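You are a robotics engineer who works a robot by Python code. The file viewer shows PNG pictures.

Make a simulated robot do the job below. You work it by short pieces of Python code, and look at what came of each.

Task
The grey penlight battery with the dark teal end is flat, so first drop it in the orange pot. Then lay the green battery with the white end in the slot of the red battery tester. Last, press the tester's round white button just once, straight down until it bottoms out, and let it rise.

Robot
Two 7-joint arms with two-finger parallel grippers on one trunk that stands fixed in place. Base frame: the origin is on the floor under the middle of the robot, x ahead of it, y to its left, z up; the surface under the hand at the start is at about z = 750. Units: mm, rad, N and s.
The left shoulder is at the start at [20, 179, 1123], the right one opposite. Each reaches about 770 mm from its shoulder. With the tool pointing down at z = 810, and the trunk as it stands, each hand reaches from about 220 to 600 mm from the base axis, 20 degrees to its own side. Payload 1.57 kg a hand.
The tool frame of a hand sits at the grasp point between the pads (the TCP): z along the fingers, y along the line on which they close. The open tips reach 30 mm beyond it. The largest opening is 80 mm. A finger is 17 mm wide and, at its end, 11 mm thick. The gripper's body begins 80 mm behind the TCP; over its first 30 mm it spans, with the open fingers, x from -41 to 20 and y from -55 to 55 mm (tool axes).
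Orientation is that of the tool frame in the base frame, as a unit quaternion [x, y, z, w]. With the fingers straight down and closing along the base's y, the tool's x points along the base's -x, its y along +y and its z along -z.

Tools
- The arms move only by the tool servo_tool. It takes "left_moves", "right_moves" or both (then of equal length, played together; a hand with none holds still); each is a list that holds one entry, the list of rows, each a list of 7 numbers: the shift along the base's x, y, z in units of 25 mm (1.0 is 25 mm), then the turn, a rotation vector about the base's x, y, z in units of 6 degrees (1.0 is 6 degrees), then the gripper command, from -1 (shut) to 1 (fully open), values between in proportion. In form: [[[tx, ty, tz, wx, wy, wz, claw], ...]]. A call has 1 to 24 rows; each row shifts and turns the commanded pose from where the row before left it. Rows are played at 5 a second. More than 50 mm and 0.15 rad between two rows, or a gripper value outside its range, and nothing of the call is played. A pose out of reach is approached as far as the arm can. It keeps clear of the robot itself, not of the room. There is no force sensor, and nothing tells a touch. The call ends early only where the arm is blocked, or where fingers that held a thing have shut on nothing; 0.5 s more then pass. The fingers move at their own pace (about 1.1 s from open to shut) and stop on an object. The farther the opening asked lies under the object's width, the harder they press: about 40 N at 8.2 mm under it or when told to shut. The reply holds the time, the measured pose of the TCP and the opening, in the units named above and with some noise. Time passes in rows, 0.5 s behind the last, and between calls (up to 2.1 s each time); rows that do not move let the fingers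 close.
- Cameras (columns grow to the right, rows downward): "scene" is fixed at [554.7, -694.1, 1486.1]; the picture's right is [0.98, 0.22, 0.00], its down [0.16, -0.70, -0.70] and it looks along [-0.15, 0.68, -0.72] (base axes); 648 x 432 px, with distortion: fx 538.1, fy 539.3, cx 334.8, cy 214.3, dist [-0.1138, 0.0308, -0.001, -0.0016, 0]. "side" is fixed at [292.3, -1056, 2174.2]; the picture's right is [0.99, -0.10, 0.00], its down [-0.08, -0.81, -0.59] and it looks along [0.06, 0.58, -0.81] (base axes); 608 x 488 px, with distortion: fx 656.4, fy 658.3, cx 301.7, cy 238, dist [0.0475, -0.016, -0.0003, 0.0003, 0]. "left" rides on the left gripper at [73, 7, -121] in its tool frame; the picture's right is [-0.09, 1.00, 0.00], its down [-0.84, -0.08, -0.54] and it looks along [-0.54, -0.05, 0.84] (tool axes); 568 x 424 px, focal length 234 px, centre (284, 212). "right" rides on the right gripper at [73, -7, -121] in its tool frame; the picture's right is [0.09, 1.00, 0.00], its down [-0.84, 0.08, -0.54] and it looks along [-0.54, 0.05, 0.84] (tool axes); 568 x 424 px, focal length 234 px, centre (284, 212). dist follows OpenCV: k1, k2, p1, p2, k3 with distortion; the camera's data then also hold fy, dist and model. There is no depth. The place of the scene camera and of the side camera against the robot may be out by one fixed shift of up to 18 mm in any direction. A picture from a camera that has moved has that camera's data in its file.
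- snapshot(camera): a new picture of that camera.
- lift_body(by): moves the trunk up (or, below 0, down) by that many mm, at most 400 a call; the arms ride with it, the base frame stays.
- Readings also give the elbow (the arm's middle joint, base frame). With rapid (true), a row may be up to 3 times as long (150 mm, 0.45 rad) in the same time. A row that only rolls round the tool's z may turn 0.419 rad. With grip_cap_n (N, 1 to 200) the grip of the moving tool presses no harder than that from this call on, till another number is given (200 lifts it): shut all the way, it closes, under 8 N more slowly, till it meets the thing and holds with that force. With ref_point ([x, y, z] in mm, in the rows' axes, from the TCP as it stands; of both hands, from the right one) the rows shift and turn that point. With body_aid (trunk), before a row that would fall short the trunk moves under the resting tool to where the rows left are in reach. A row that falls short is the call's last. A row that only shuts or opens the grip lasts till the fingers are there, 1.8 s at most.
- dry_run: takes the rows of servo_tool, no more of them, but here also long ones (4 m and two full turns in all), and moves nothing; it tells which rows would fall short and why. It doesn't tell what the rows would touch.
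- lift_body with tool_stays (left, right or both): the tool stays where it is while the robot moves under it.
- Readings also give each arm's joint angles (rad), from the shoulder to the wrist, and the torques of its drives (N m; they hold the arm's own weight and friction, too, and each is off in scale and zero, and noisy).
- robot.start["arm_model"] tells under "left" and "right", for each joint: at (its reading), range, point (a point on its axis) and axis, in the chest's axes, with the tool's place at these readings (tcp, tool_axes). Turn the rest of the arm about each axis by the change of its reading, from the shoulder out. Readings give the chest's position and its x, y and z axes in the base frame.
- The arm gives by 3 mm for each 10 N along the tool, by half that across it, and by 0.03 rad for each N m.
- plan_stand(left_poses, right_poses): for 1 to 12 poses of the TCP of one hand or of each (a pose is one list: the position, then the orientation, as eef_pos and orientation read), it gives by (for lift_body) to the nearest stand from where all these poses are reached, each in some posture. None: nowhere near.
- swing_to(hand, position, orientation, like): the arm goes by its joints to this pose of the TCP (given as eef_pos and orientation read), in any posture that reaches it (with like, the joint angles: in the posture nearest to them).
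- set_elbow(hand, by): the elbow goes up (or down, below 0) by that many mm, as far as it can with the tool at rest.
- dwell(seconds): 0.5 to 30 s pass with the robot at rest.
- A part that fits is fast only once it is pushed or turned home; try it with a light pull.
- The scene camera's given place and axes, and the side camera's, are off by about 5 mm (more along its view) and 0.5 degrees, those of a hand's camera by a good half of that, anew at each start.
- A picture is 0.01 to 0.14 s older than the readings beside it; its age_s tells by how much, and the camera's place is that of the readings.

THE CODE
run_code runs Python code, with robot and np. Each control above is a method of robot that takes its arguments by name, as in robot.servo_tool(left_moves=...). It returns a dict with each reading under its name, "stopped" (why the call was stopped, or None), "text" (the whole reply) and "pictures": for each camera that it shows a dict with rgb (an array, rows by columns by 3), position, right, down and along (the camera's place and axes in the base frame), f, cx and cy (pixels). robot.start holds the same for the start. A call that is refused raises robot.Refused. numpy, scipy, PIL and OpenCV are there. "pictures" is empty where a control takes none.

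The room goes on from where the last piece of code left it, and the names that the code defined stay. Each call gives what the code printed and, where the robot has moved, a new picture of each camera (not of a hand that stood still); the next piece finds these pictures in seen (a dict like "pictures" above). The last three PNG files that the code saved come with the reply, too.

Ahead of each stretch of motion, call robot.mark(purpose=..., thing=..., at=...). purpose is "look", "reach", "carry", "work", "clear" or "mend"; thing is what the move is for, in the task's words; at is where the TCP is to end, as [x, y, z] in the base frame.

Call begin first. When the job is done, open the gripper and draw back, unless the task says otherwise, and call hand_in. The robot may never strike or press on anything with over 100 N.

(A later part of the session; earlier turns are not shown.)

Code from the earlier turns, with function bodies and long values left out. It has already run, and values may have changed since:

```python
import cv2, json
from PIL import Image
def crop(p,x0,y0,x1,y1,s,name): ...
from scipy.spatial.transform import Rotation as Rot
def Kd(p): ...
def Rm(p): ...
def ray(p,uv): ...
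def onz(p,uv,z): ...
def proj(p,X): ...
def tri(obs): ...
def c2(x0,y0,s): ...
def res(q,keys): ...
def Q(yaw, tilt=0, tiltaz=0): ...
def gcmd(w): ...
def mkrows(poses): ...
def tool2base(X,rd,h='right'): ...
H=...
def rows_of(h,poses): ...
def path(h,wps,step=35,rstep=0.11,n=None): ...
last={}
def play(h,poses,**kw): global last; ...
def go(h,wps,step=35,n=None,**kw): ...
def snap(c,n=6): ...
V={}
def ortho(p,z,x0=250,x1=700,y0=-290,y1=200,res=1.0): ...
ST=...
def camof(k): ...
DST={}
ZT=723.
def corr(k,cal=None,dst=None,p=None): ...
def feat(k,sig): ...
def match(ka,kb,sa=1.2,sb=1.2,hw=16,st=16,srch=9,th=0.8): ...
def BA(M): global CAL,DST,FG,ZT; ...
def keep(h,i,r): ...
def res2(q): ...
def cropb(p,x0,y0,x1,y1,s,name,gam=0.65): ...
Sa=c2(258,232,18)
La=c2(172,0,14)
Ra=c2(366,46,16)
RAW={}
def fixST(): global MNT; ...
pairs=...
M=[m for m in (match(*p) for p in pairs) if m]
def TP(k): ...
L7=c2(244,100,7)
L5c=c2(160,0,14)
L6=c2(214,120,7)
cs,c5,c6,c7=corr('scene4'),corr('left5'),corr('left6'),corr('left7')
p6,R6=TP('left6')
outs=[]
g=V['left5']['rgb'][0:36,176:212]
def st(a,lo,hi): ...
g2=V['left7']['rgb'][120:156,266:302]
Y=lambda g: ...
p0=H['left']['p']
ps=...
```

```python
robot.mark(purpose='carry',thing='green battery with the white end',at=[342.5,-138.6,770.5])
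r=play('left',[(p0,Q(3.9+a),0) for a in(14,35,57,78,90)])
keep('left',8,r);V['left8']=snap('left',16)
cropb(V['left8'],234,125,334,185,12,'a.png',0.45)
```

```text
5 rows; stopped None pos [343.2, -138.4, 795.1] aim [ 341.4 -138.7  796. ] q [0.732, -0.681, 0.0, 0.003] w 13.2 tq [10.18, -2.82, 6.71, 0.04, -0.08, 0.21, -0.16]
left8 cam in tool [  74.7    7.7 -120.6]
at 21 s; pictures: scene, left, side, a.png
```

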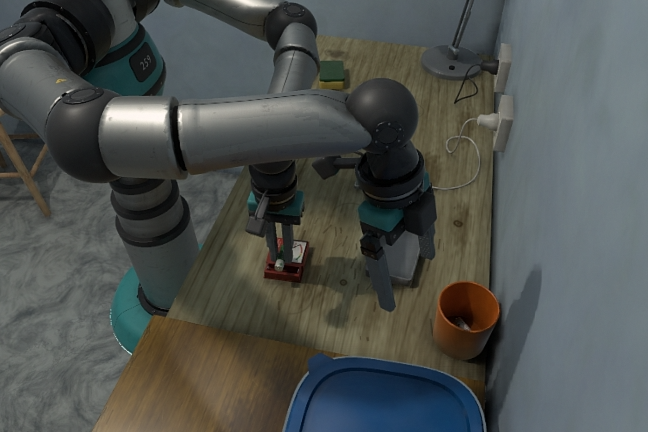

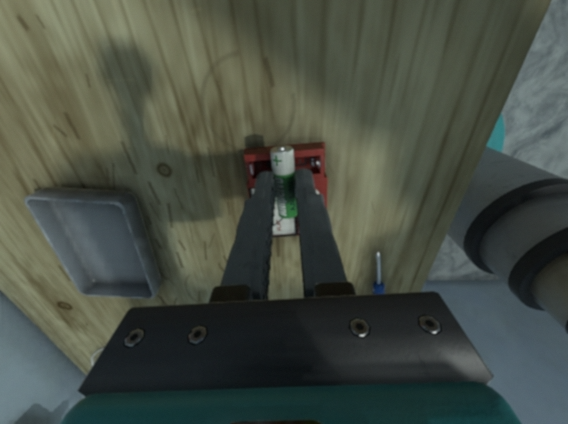

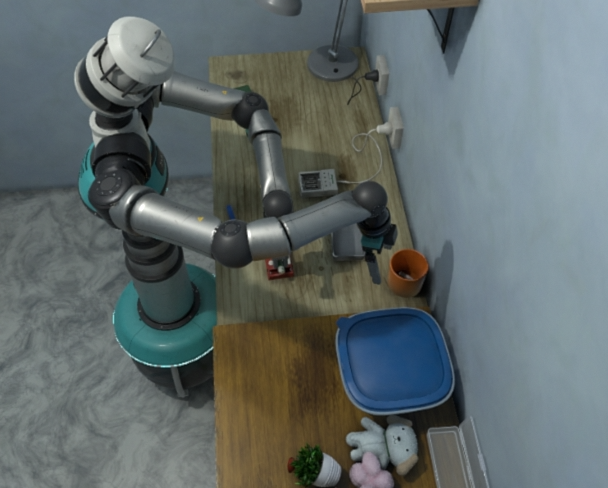

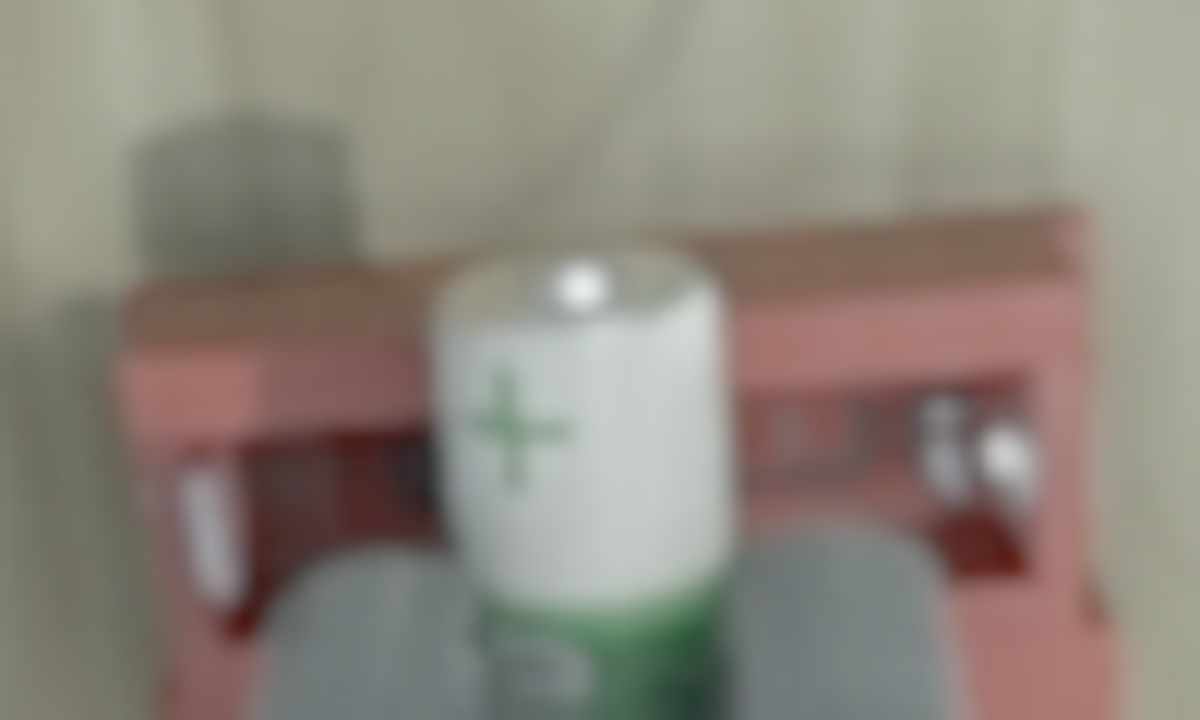

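```python
pe=np.array([341.6,-138.4,780.5])
ps=[]
for i,a in enumerate(np.cumsum([6]+[8.2]*9+[6.7,3.5])):
    ps.append((p0+(pe-p0)*a/90,Q(93.9+a),0))
r=play('left',ps)
keep('left',9,r);V['left9']=snap('left',12);V['scene9']=snap('scene',12)
cropb(V['left9'],184,110,334,240,8,'a.png',0.55);cropb(V['scene9'],255,225,325,290,14,'b.png',0.55)
```

```text
12 rows; stopped None pos [341.2, -138.7, 780.1] aim [ 341.6 -138.4  780.5] q [0.999, 0.034, 0.003, 0.001] w 13.2 tq [11.45, -3.4, 6.16, 0.2, -0.08, 0.34, -0.16]
left9 cam in tool [  71.1    6.8 -121.6]
at 24 s; pictures: scene, left, side, a.png, b.png
```

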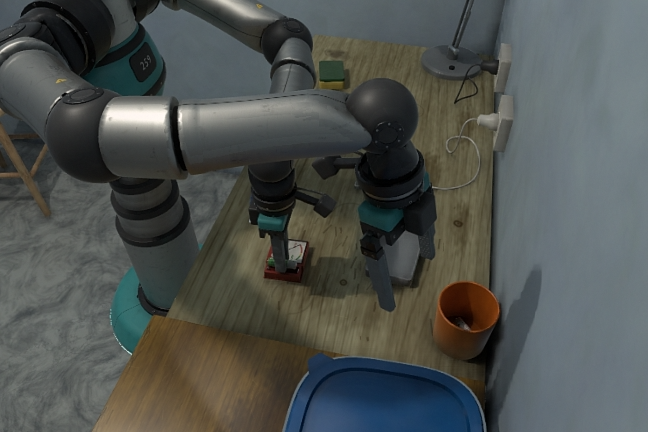

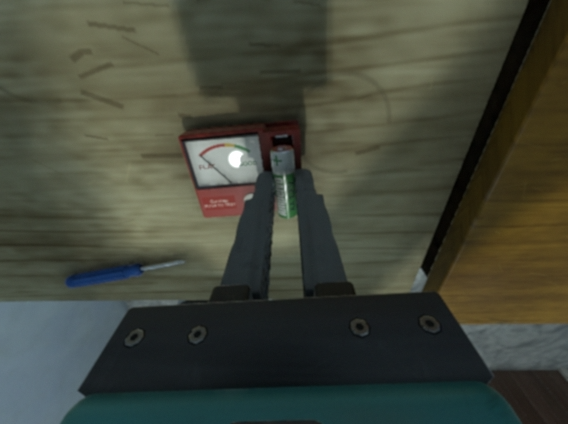

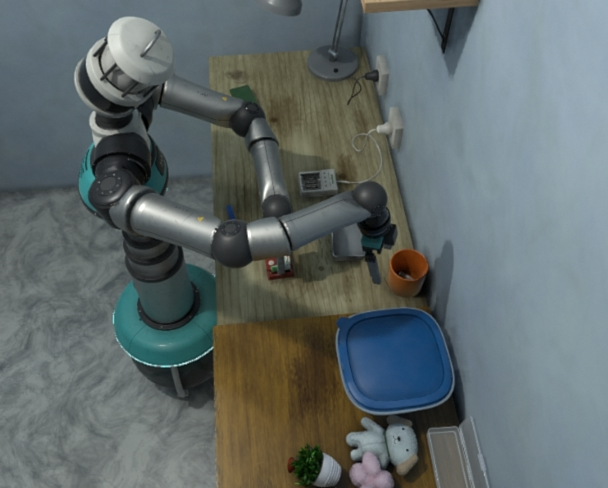

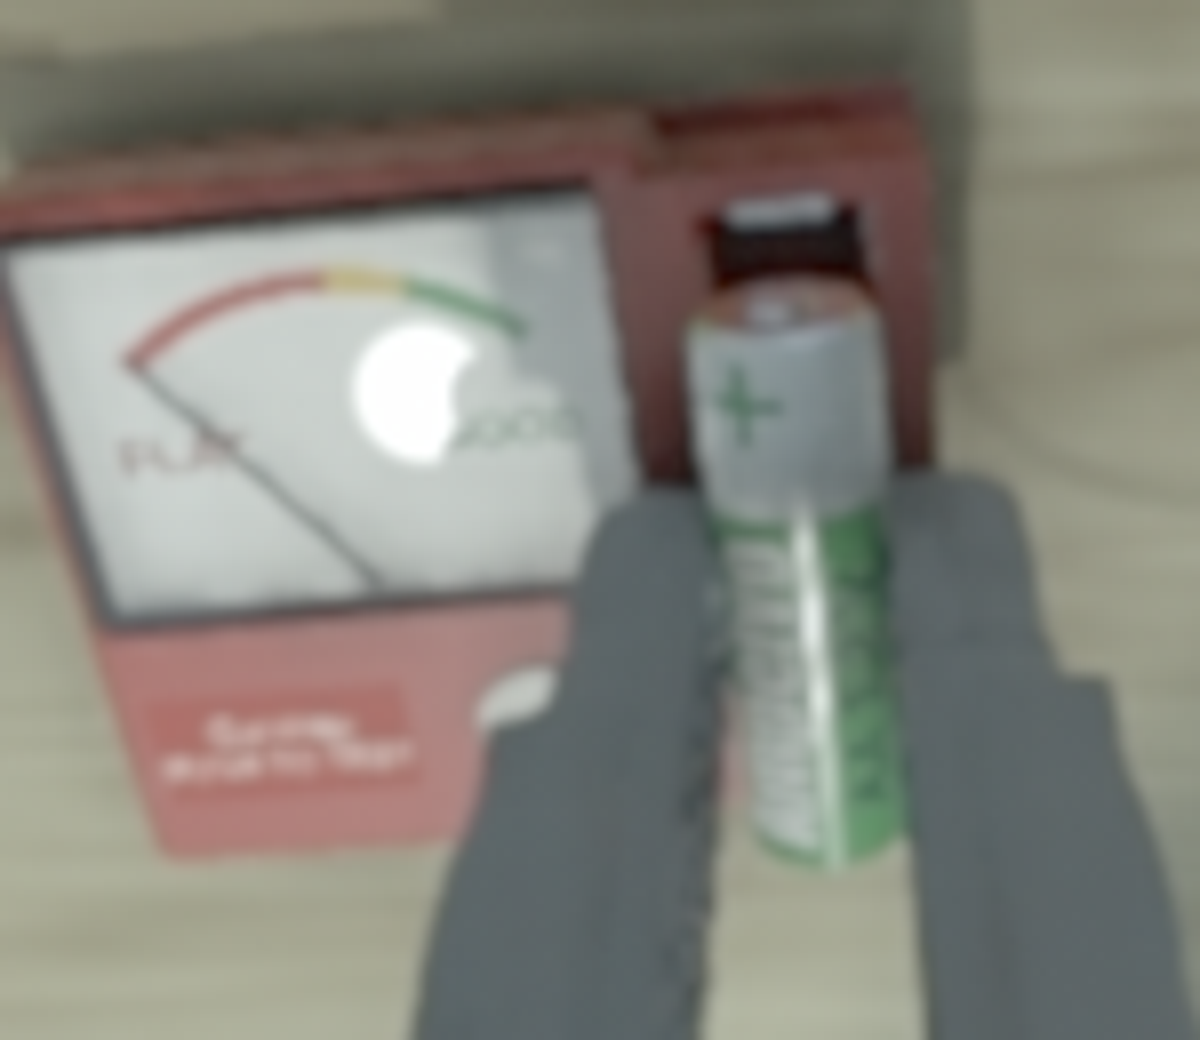

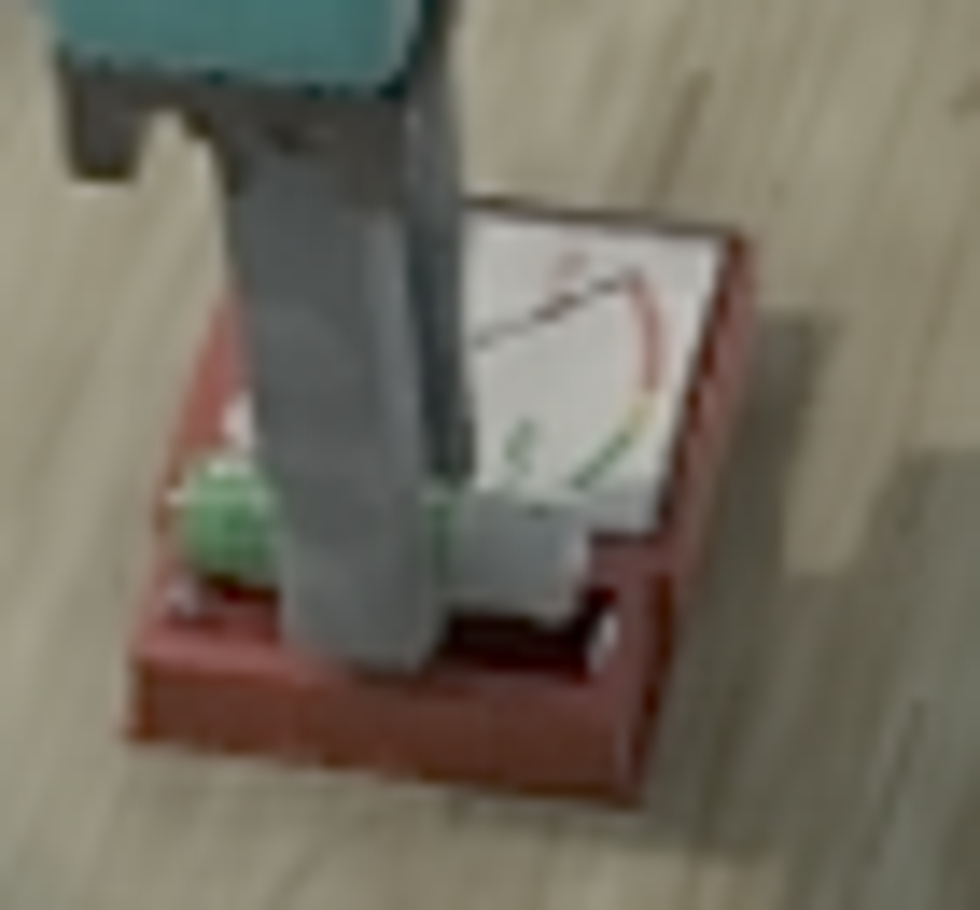

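```python
fixST()
pairs+=[('scene4','left8',1,1.3),('left7','left8',1,1),('left5','left8',1,1),('scene4','left9',1,1.3),('left7','left9',1,1),('left8','left9',1,1),('left0','left9',1,1.8)]
import io,contextlib
with contextlib.redirect_stdout(io.StringIO()): M=[m for m in (match(*p) for p in pairs) if m]
BA(M)
for k in('left6','left7','left8','left9'): print(k,TP(k)[0],RAW[k][0],(TP(k)[1]*Q(0).inv()).as_euler('zyx',degrees=True))
L9=c2(184,110,8)
cs,c5,c6,c7,c9=corr('scene4'),corr('left5'),corr('left6'),corr('left7'),corr('left9')
print('yellow',tri([(c7,L7(610,641)),(c9,L9(366,281)),(cs,Sa(770,405))]))
print('needle',tri([(c7,L7(800,587)),(c9,L9(132,362))]))
print('corner',tri([(c7,L7(958,95)),(c9,L9(163,860)),(cs,Sa(280,90))]))
print('xp yp',tri([(c5,L5c(636,465)),(c9,L9(702,210)),(cs,Sa(745,630))]))
print('xp yn',tri([(c5,L5c(277,385)),(c9,L9(865,197)),(cs,Sa(718,755))]))
z=ZT+18.7
q=np.array([onz(c7,L7(338,208),z),onz(c7,L7(200,218),z),onz(c9,L9(702,210),z),onz(c9,L9(865,197),z)]);d=q[2:].mean(0)-q[:2].mean(0)
print(q,q.mean(0),np.linalg.norm(d),np.degrees(np.arctan2(d[1],d[0])))
print('plate',onz(c9,L9(779,210),z-1),onz(c5,L5c(462,410),z-1))
zb=ZT+7.1+TP('left9')[0][2]-TP('left6')[0][2]
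for nm,u,dz in [('pl',(687,322),0),('pr',(881,303),0),('ml',(755,835),0),('mr',(912,820),0),('mtop',(838,872),7.1),('ptop',(785,335),7.1)]:
    print(nm,onz(c9,L9(*u),zb+dz))
```

```text
ZT 720.38 +- 0.73 fg [ 8.2  0.8 29.8] rms 0.32548294239738074
left [0.1 1.6 1.8] [0.06, -0.04, -0.44]
right [-2.5 -2.6  1.8] [-0.0, -0.06, -0.07]
scene [5.9 6.8 0. ] [0.31, -0.13, -0.38]
left0 [0.3 0.  1. ] [-0.02, -0.06, -0.04]
right0 [ 0.4  0.4 -0.9] [0.04, 0.01, -0.02]
right1 [ 0.5 -0.8  0.5] [-0.06, -0.01, 0.01]
right2 [-1.1 -0.1  0.5] [-0.0, 0.03, -0.0]
right3 [-0.  0.  0.] [0.0, 0.0, -0.0]
right4 [ 0. -0. -0.] [-0.0, 0.0, -0.0]
left5 [-0.8 -0.5 -0.9] [0.02, 0.04, -0.02]
left6 [ 0.3  0.8 -0.7] [0.02, 0.1, 0.03]
left7 [ 0.1 -0.8  0.5] [0.0, -0.0, 0.03]
left8 [-0.6  1.   0.6] [0.06, -0.03, 0.01]
left9 [ 0.9 -0.1 -0.5] [0.06, 0.0, 0.03]
finger res px [ 0.2  0.3 -0.2  0.5 -0.  -0.3 -0.3  0.4  0.8 -0.6  0.1 -0.8 -0.3 -1.
  0.1  0.4 -0.1 -0.1  0.1 -0.1  0.1 -0.8 -0.1 -0.4 -0.3  0.2 -0.1 -0.6
  0.   0.5 -0.2  0.  -0.1 -0.3 -0.2  0.  -0.4  0.1  0.8 -0.2]
left6 [441.8 -63.7 753.5] [442.3 -63.6 753.5] [18.9  0.3 -0. ]
left7 [ 342.1 -139.6  795.2] [ 343.  -138.5  794.7] [3.9 0.2 0. ]
left8 [ 341.9 -139.   795.4] [ 343.2 -138.4  795.1] [94.1  0.2 -0.2]
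left9 [ 340.1 -138.9  780.3] [ 341.2 -138.7  780.1] [-176.1   -0.3   -0. ]
yellow (array([ 363.6, -101.1,  739.9]), [0.2, 0.2, 0.1])
needle (array([356.8, -79.4, 740. ]), [0.2, 0.2])
corner (array([303. , -71. , 738.7]), [0.1, 0.2, 0.2])
xp yp (array([ 369. , -129.7,  739.8]), [0.5, 0.8, 0.4])
xp yn (array([ 369.9, -144.3,  739. ]), [0.3, 0.2, 0.5])
[[ 312.8 -133.7  739.1]
 [ 313.6 -148.1  739.1]
 [ 368.9 -130.5  739.1]
 [ 369.7 -144.3  739.1]] [ 341.3 -139.2  739.1] 56.19827381615783 3.5260837284575057
plate [ 368.5 -137.   738.1] [ 368.6 -137.   738.1]
pl [ 364.1 -129.9  754.3]
pr [ 365.3 -145.3  754.3]
ml [ 315.5 -133.7  754.3]
mr [ 316.9 -148.3  754.3]
mtop [ 316.  -141.4  761.4]
ptop [ 365.2 -137.8  761.4]
at 24 s; pictures: none, as the robot has not moved
```

```python
pe=np.array([342.5,-138.1,770.6])
robot.mark(purpose='carry',thing='green battery with the white end',at=pe.tolist())
r=go('left',[(pe,Q(183.8),0)],n=3)
keep('left',10,r);V['scene10']=snap('scene',12)
cropb(V['left10'],184,110,334,240,8,'a.png',0.55);cropb(V['scene10'],255,225,325,290,14,'b.png',0.55)
```

```text
3 rows; stopped None pos [341.7, -137.1, 772.8] aim [ 342.5 -138.1  770.6] q [0.999, 0.033, 0.003, 0.0] w 13.2 tq [8.75, -4.07, 4.72, 0.7, -0.17, 0.06, -0.12]
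left10 cam in tool [  72.8    7.7 -121.4]
at 24 s; pictures: scene, left, side, a.png, b.png
```

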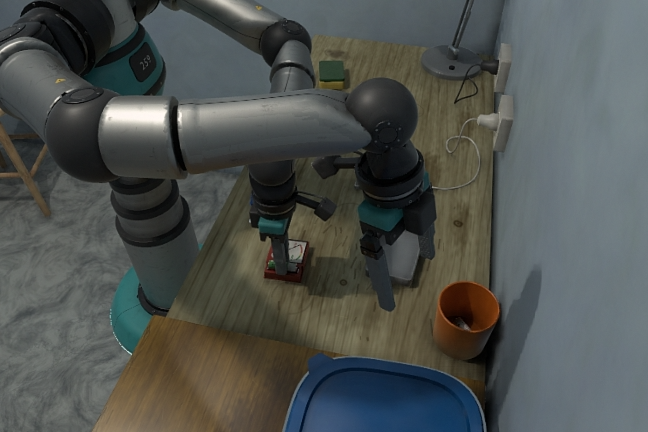

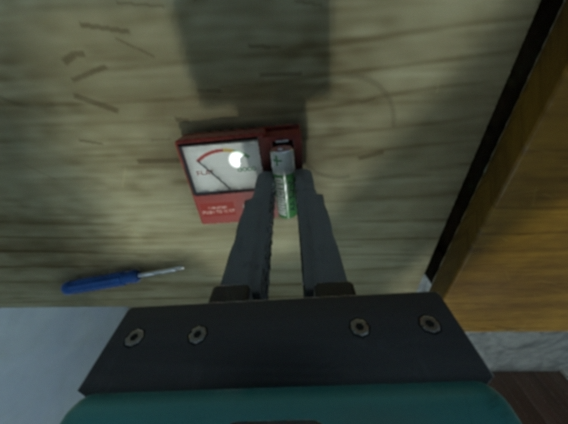

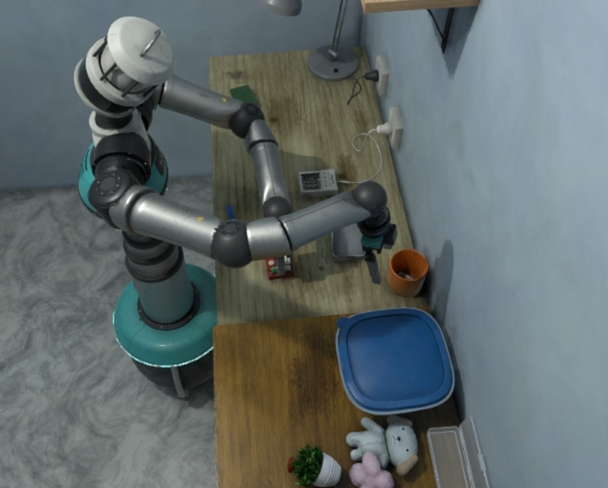

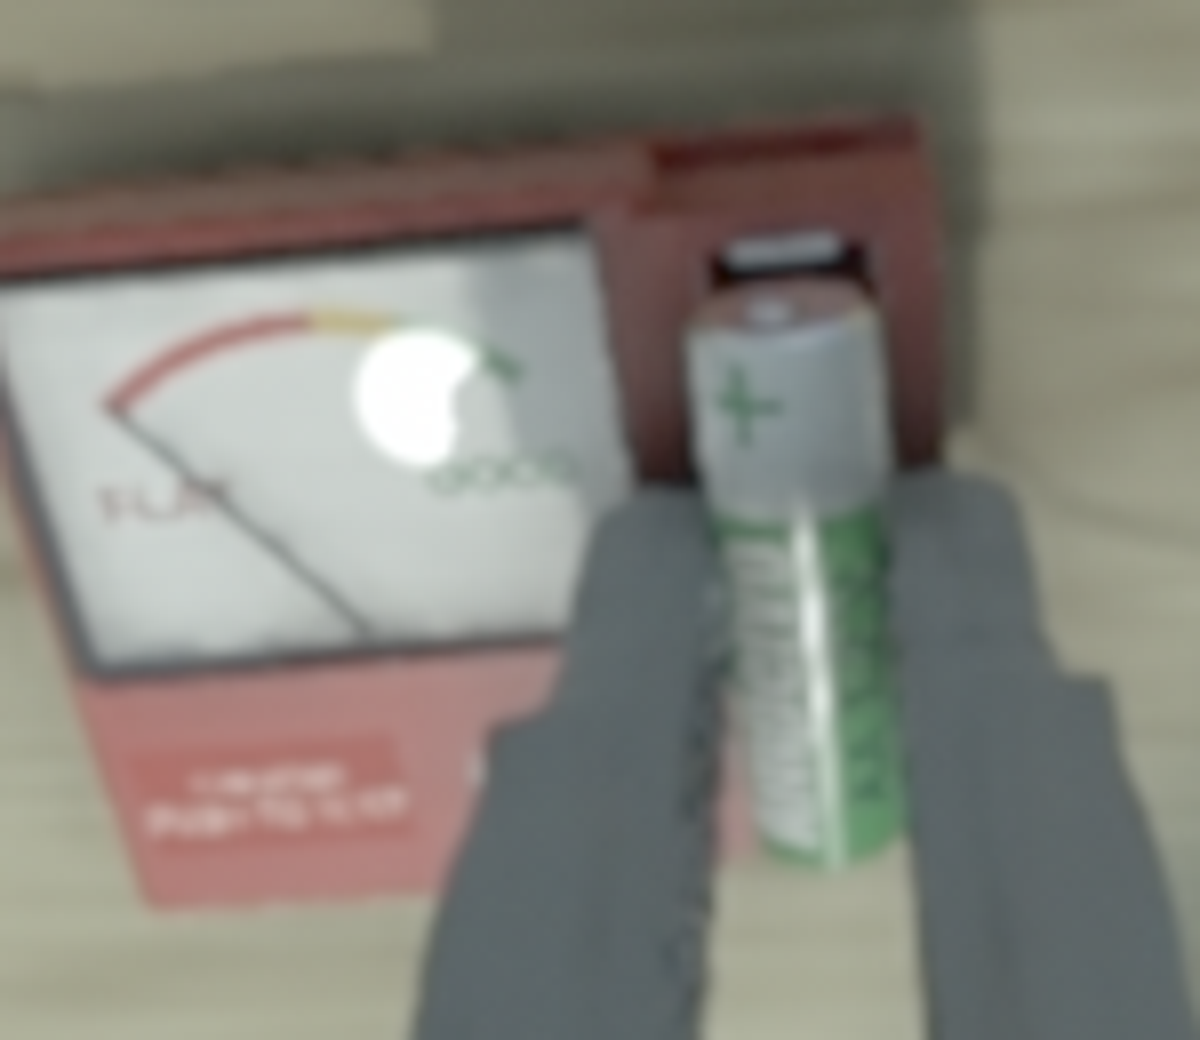

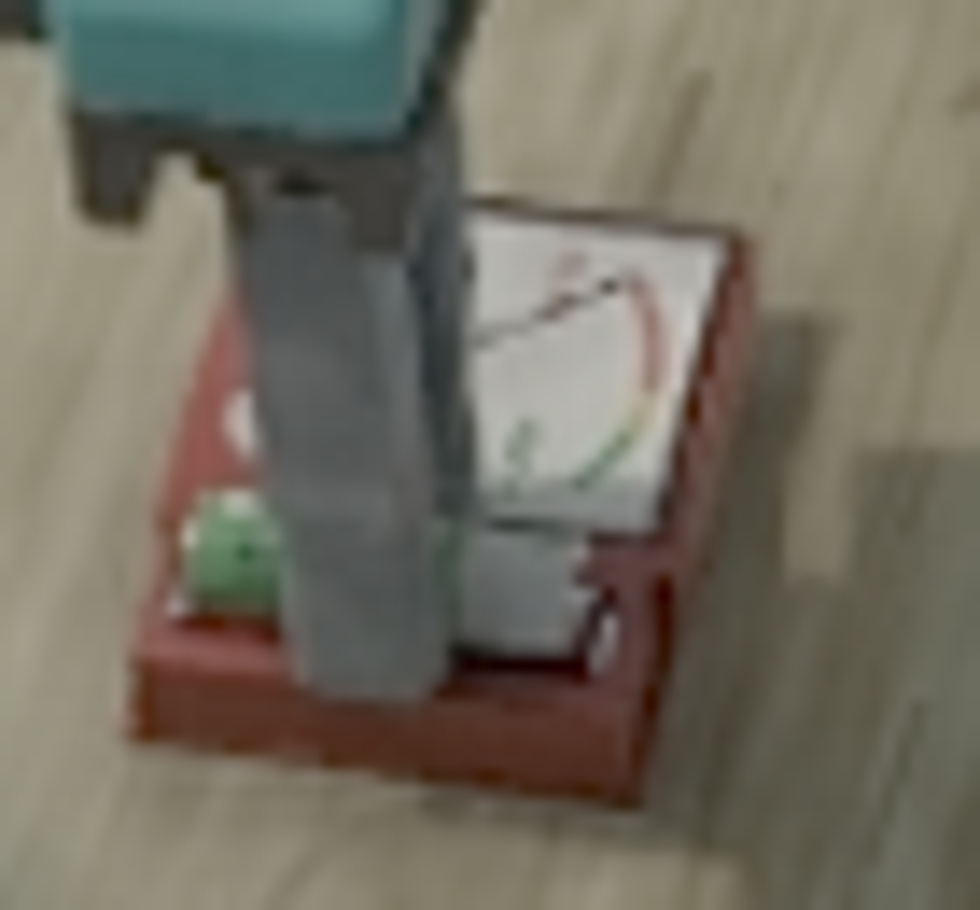

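```python
fixST()
newp=[('scene4','left10',1,1.3),('left9','left10',1,1),('left7','left10',1,1)];pairs+=newp
M+=[m for m in (match(*p) for p in newp) if m]
with contextlib.redirect_stdout(io.StringIO()): BA(M)
for k in('left9','left10'): print(k,TP(k)[0],RAW[k][0],(TP(k)[1]*Q(0).inv()).as_euler('zyx',degrees=True).round(2).tolist())
print(ZT)
def FK(h,q,rd):
    m=robot.start['arm_model'][h];T=np.eye(4);out=[]
    for i in range(7):
        a=np.array(m['axis'][i]);p=np.array(m['point'][i])
        out.append((T[:3,:3]@p+T[:3,3]+rd['chest position'],T[:3,:3]@a))
        Rj=Rot.from_rotvec(a*(q[i]-m['at'][i])).as_matrix();Tj=np.eye(4);Tj[:3,:3]=Rj;Tj[:3,3]=p-Rj@p;T=T@Tj
    return out,T[:3,:3]@m['tcp']+T[:3,3]+rd['chest position']
J,t=FK('left',r['left_joint angles'],r);print(t)
print('obs',(np.array(r['left_joint torques'])-[11.45,-3.4,6.16,0.2,-0.08,0.34,-0.16]).round(2).tolist())
for nm,X in dict(minus=[317,-140,739],plus=[366,-137,739],fyp=[341,-122,742],fyn=[341,-150,742]).items():
    print(nm,[round(float(-a@np.cross((np.array(X)-p)/1000,[0,0,7])),2) for p,a in J])
a,b=V['left9']['rgb'],V['left10']['rgb']
q={'rgb':np.clip(128+3*(a-b),0,255)};crop(q,244,130,324,230,10,'a.png')
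cropb(V['left6'],140,0,340,75,7,'b.png',0.55)
```

```text
scene4 left10 106
left9 left10 129
left7 left10 84
left9 [ 340.1 -138.8  780.4] [ 341.2 -138.7  780.1] [-176.13, -0.3, -0.03]
left10 [ 341.4 -138.3  772.6] [ 341.7 -137.1  772.8] [-176.2, -0.26, 0.04]
720.4371306076241
[ 341.8 -138.4  772.3]
obs [-2.7, -0.67, -1.44, 0.5, -0.09, -0.28, 0.04]
minus [-2.08, 0.78, -1.89, -0.62, -0.17, -0.0, -0.0]
plus [-2.43, 0.78, -1.84, -0.59, 0.18, 0.01, 0.0]
fyp [-2.25, 0.74, -1.76, -0.57, 0.01, -0.11, 0.0]
fyn [-2.25, 0.81, -1.94, -0.64, -0.01, 0.08, -0.0]
at 24 s; pictures: a.png, b.png
```

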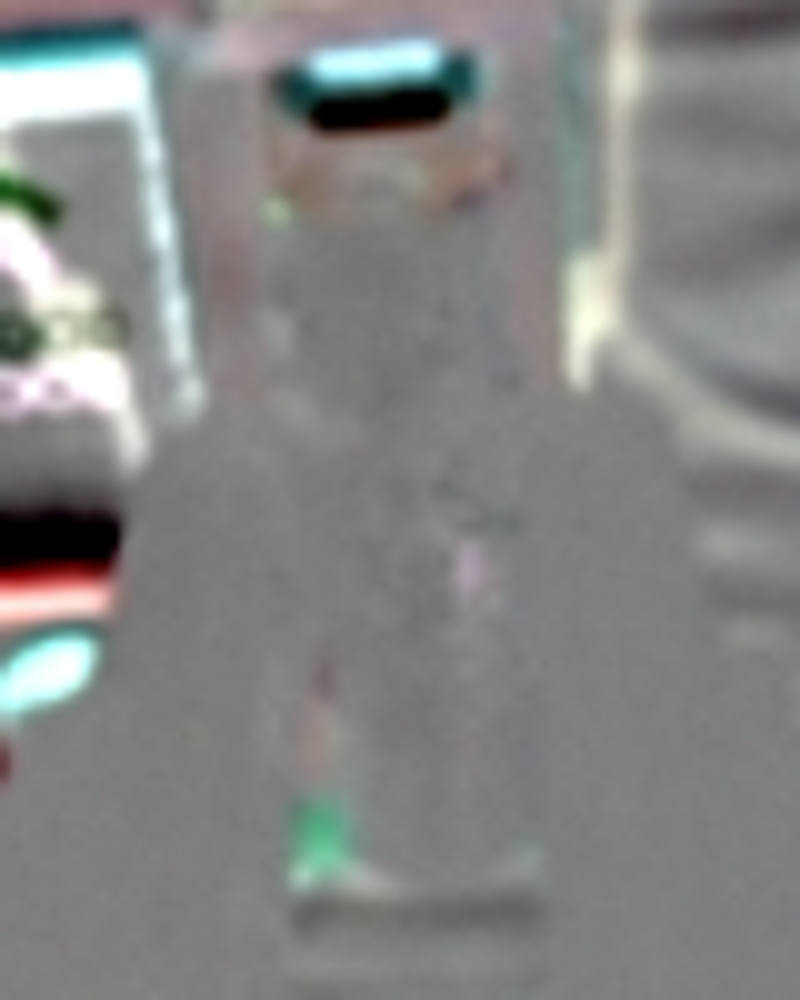

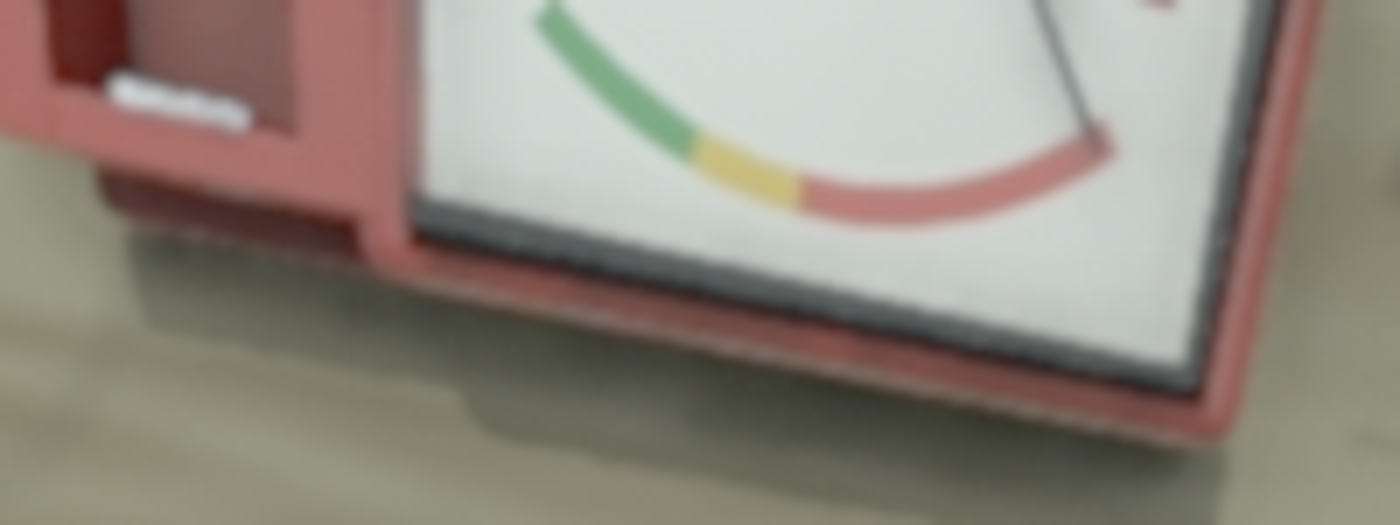

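```python
pe=np.array([342.7,-138.6,773.2])
robot.mark(purpose='clear',thing='green battery with the white end',at=[342.7,-138.6,792])
Rq=Q(183.8)
r=play('left',[(pe,Rq,0),(pe,Rq,0),(pe,Rq,20),(pe,Rq,20),(pe+[0,0,4],Rq,20),(pe+[0,0,12],Rq,20),(pe+[0,0,18],Rq,20)])
keep('left',11,r);V['scene11']=snap('scene',12)
cropb(V['left11'],184,110,334,240,8,'a.png',0.55);cropb(V['scene11'],255,225,325,290,14,'b.png',0.55)
```

```text
7 rows; stopped None pos [343.5, -137.4, 790.2] aim [ 342.7 -138.6  791.2] q [0.999, 0.033, 0.003, 0.0] w 20.2 tq [10.95, -4.21, 6.17, 0.63, -0.04, 0.2, -0.25]
left11 cam in tool [  72.3    7.8 -122.4]
at 26 s; pictures: scene, left, side, a.png, b.png
```

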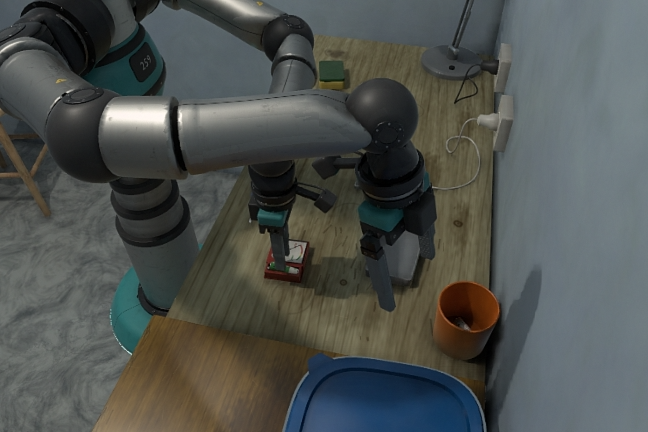

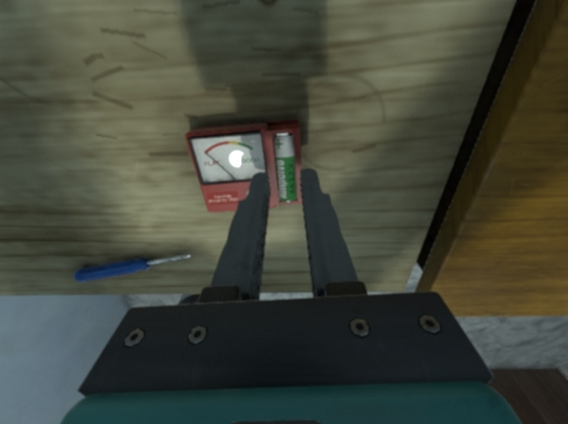

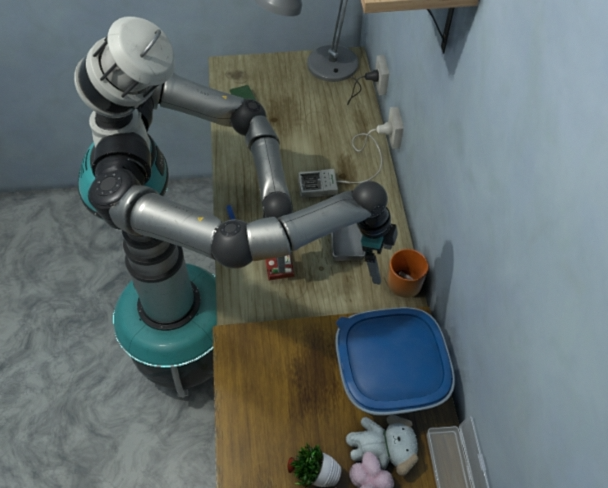

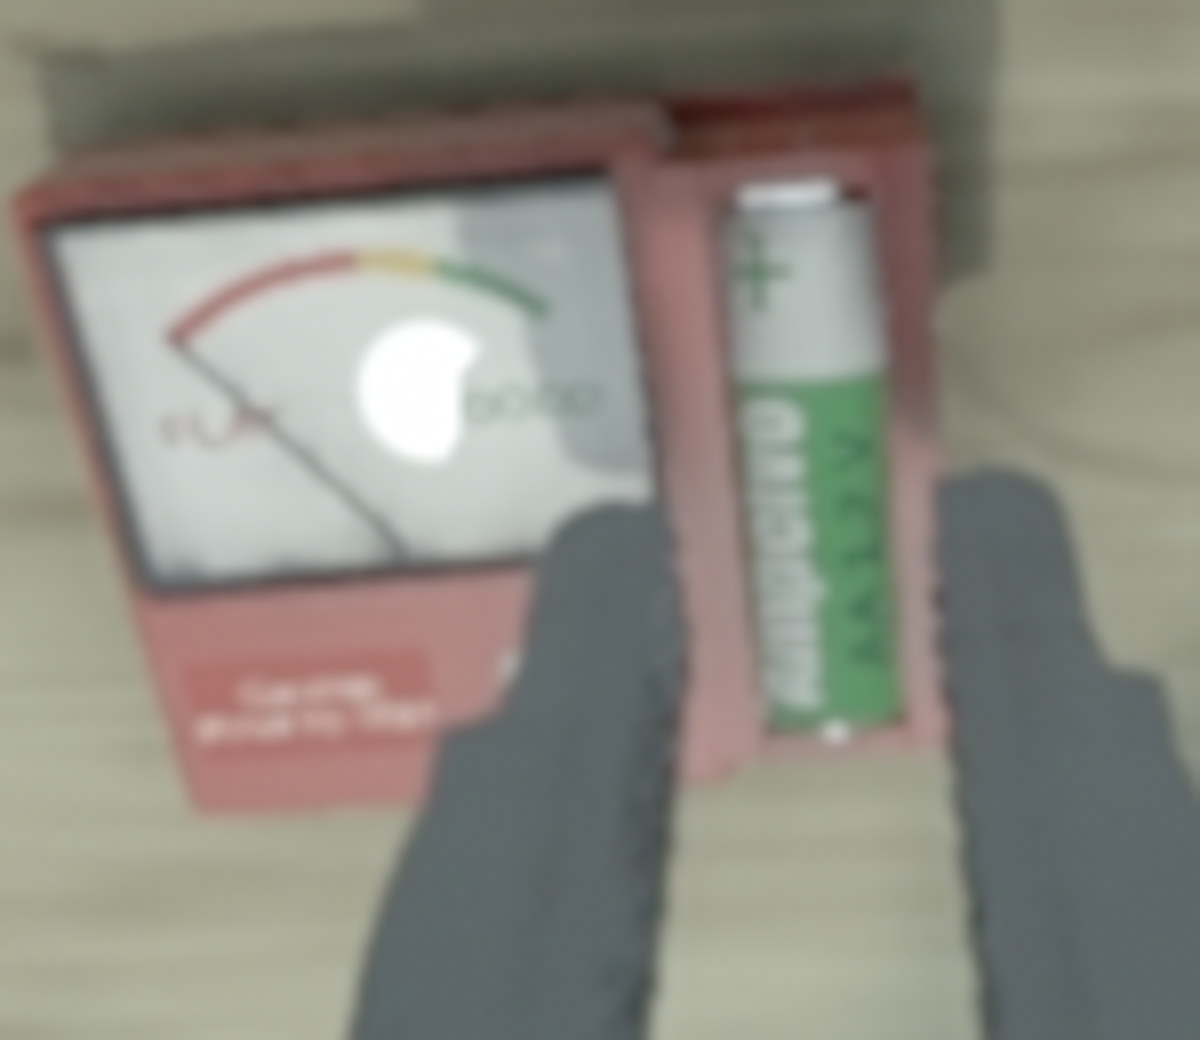

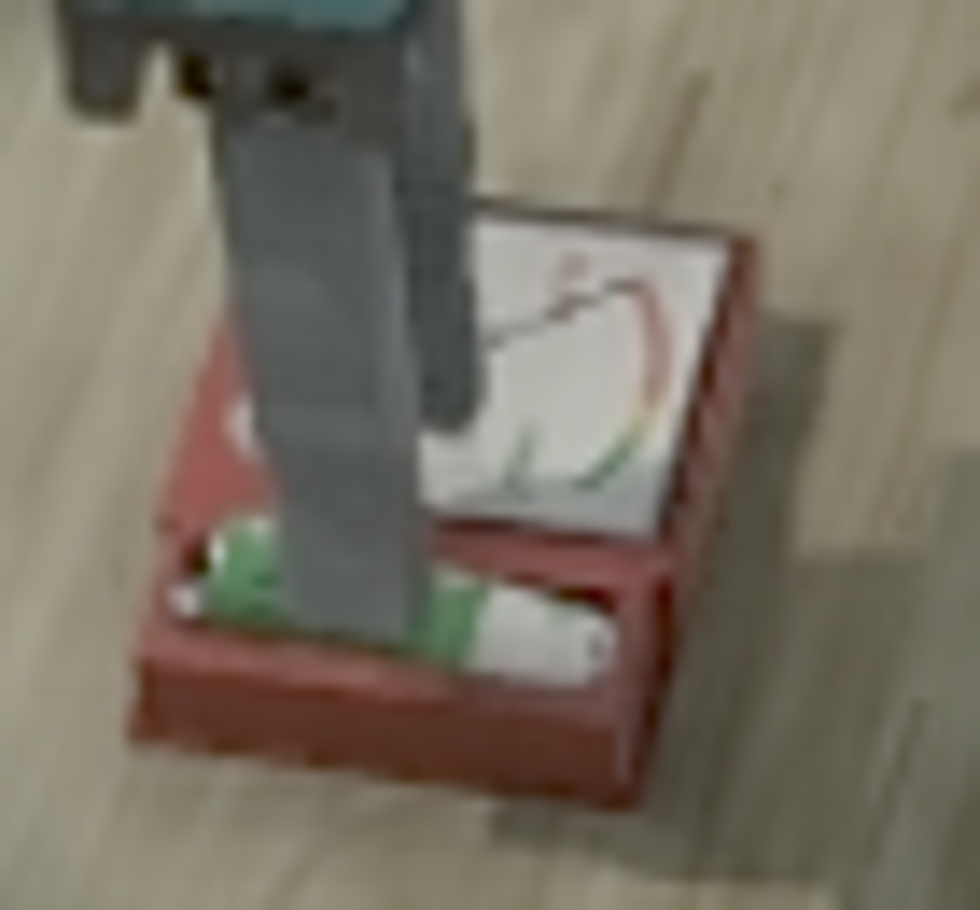

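```python
fixST()
newp=[('scene4','left11',1,1.3),('left9','left11',1,1),('left7','left11',1,1)];pairs+=newp
M+=[m for m in (match(*p) for p in newp) if m]
with contextlib.redirect_stdout(io.StringIO()): BA(M)
print(TP('left11')[0])
c11,cs=corr('left11'),corr('scene4');Sb=c2(255,225,14);c5,c6=corr('left5'),corr('left6');L6c=c2(130,0,14)
print('yellow',onz(c11,L9(394,262),739.9),'needle',onz(c11,L9(174,338),740),'corner',onz(c11,L9(195,818),738.7),'plate',onz(c11,L9(788,193),738.1))
for z in(724,726,728,730): print(z,onz(c5,L5c(355,330),z),onz(c6,L6c(402,110),z))
print('rim',onz(c5,L5c(274,330),739),onz(c6,L6c(240,110),739))
def overlay(p,cam,x0,y0,x1,y1,s,curves,name,gam=.55):
    a=255*(np.asarray(p['rgb'],float)/255)**gam
    im=np.array(Image.fromarray(a.astype(np.uint8)[y0:y1,x0:x1]).resize(((x1-x0)*s,(y1-y0)*s),Image.BICUBIC))
    for c in curves:
        u=(proj(cam,c)-[x0,y0]+.5)*s-.5
        cv2.polylines(im,[u.round().astype(np.int32)],False,(0,0,255),1,cv2.LINE_AA)
    Image.fromarray(im).save(name)
def cyl(plus,tilt,yaw=3.8):
    Rr=Rot.from_euler('yz',[tilt,yaw],degrees=True);t=np.linspace(0,2*np.pi,40)
    return [np.array(plus)+Rr.apply(np.c_[0*t-l,7.1*np.cos(t),7.1*np.sin(t)]) for l in(1.4,17,50.2)]
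cv=cyl([368.7,-137.7,734],11)
overlay(V['left11'],c11,244,120,324,220,10,cv,'a.png');overlay(V['scene11'],cs,255,245,315,290,18,cv,'b.png')
cropb(snap('side',12),258,245,302,285,22,'c.png')
```

```text
scene4 left11 117
left9 left11 123
left7 left11 87
[ 342.2 -138.5  790.7]
yellow [ 364.3 -101.3  739.9] needle [357.6 -79.8 740. ] corner [303.9 -70.9 738.7] plate [ 369.3 -137.3  738.1]
724 [ 366.4 -146.3  724. ] [ 366.3 -146.2  724. ]
726 [ 366.5 -145.6  726. ] [ 366.4 -145.3  726. ]
728 [ 366.6 -144.9  728. ] [ 366.5 -144.4  728. ]
730 [ 366.7 -144.2  730. ] [ 366.6 -143.5  730. ]
rim [ 367.7 -144.4  739. ] [ 368.3 -144.5  739. ]
at 26 s; pictures: a.png, b.png, c.png
```

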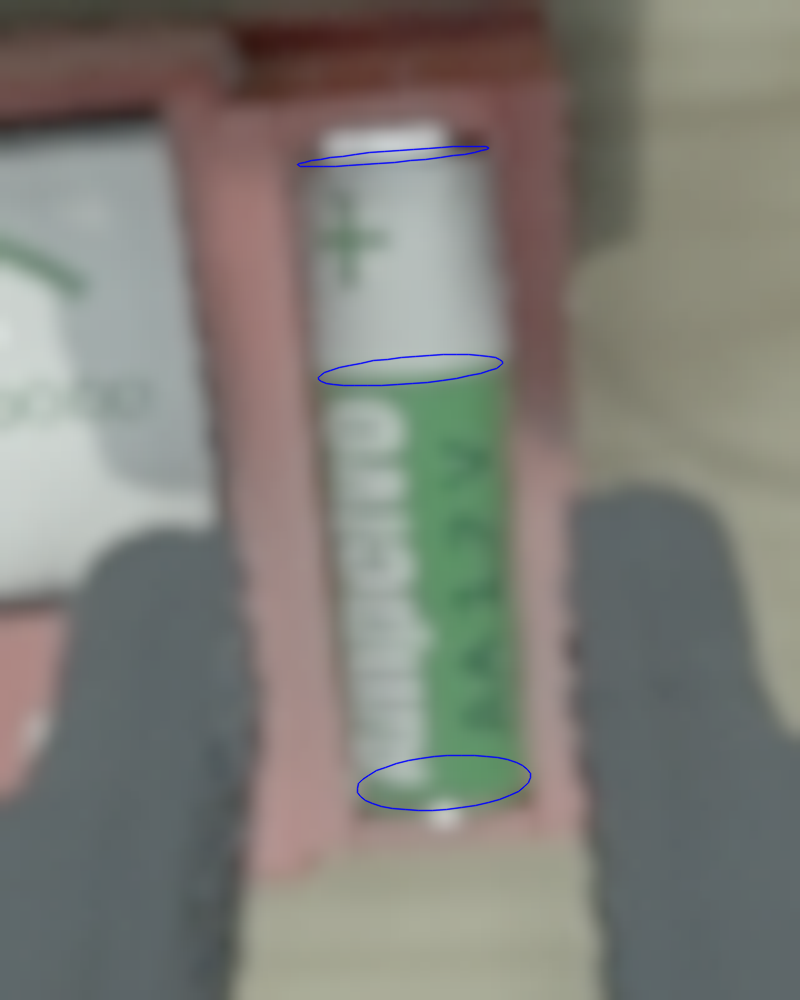

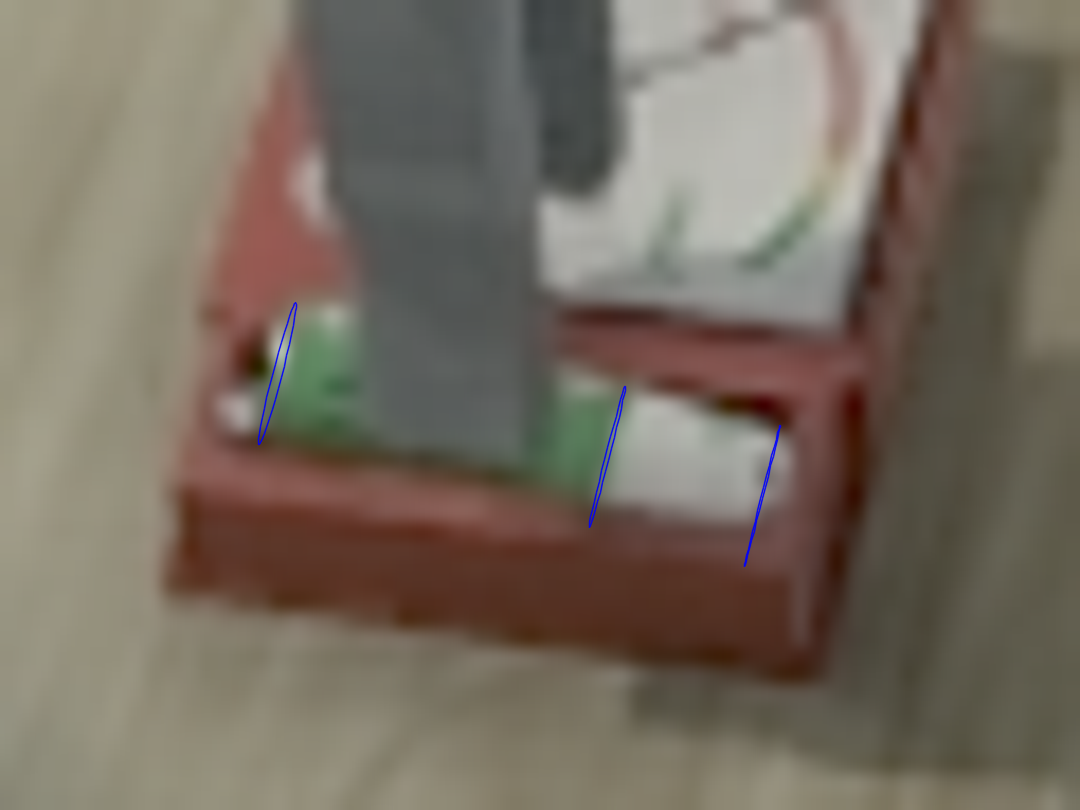

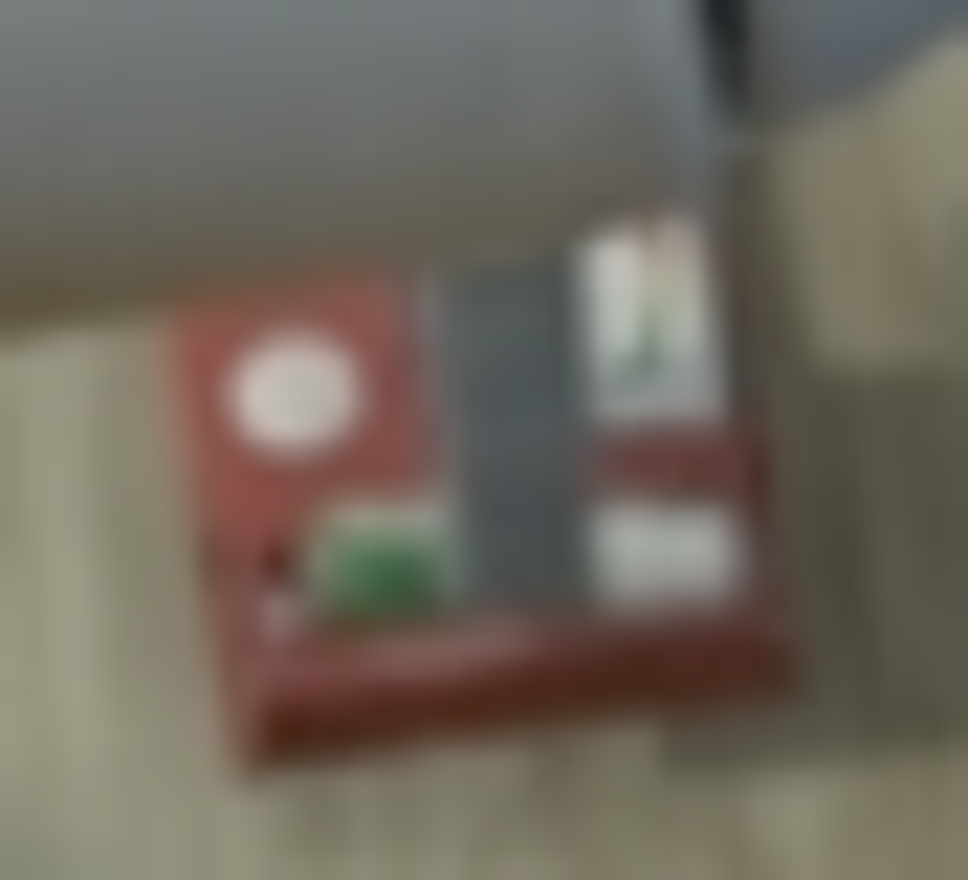

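```python
robot.mark(purpose='work',thing='green battery with the white end',at=[325.5,-140.5,771])
r=play('left',[(p,Rq,0) for p in ([337,-139.3,790.5],[330,-140.2,788.5],[327.5,-140.5,785],[327.5,-140.5,781.5],[327.2,-140.5,778.5],[326.7,-140.5,775.5],[326.1,-140.5,772.5],[325.6,-140.5,769.5])])
keep('left',12,r);V['scene12']=snap('scene',12)
cv=cyl([368.9,-137.7,734.6],0)
overlay(V['left12'],corr('left12'),214,95,334,215,9,cv,'a.png');overlay(V['scene12'],cs,255,235,315,290,18,cv,'b.png')
```

```text
8 rows; stopped None pos [325.8, -139.3, 770.1] aim [ 325.6 -140.5  769.5] q [0.999, 0.033, 0.003, 0.0] w 0.1 tq [9.98, -4.07, 5.87, 0.03, -0.1, 0.02, -0.31]
left12 cam in tool [  72.1    9.6 -120.8]
at 28 s; pictures: scene, left, side, a.png, b.png
```

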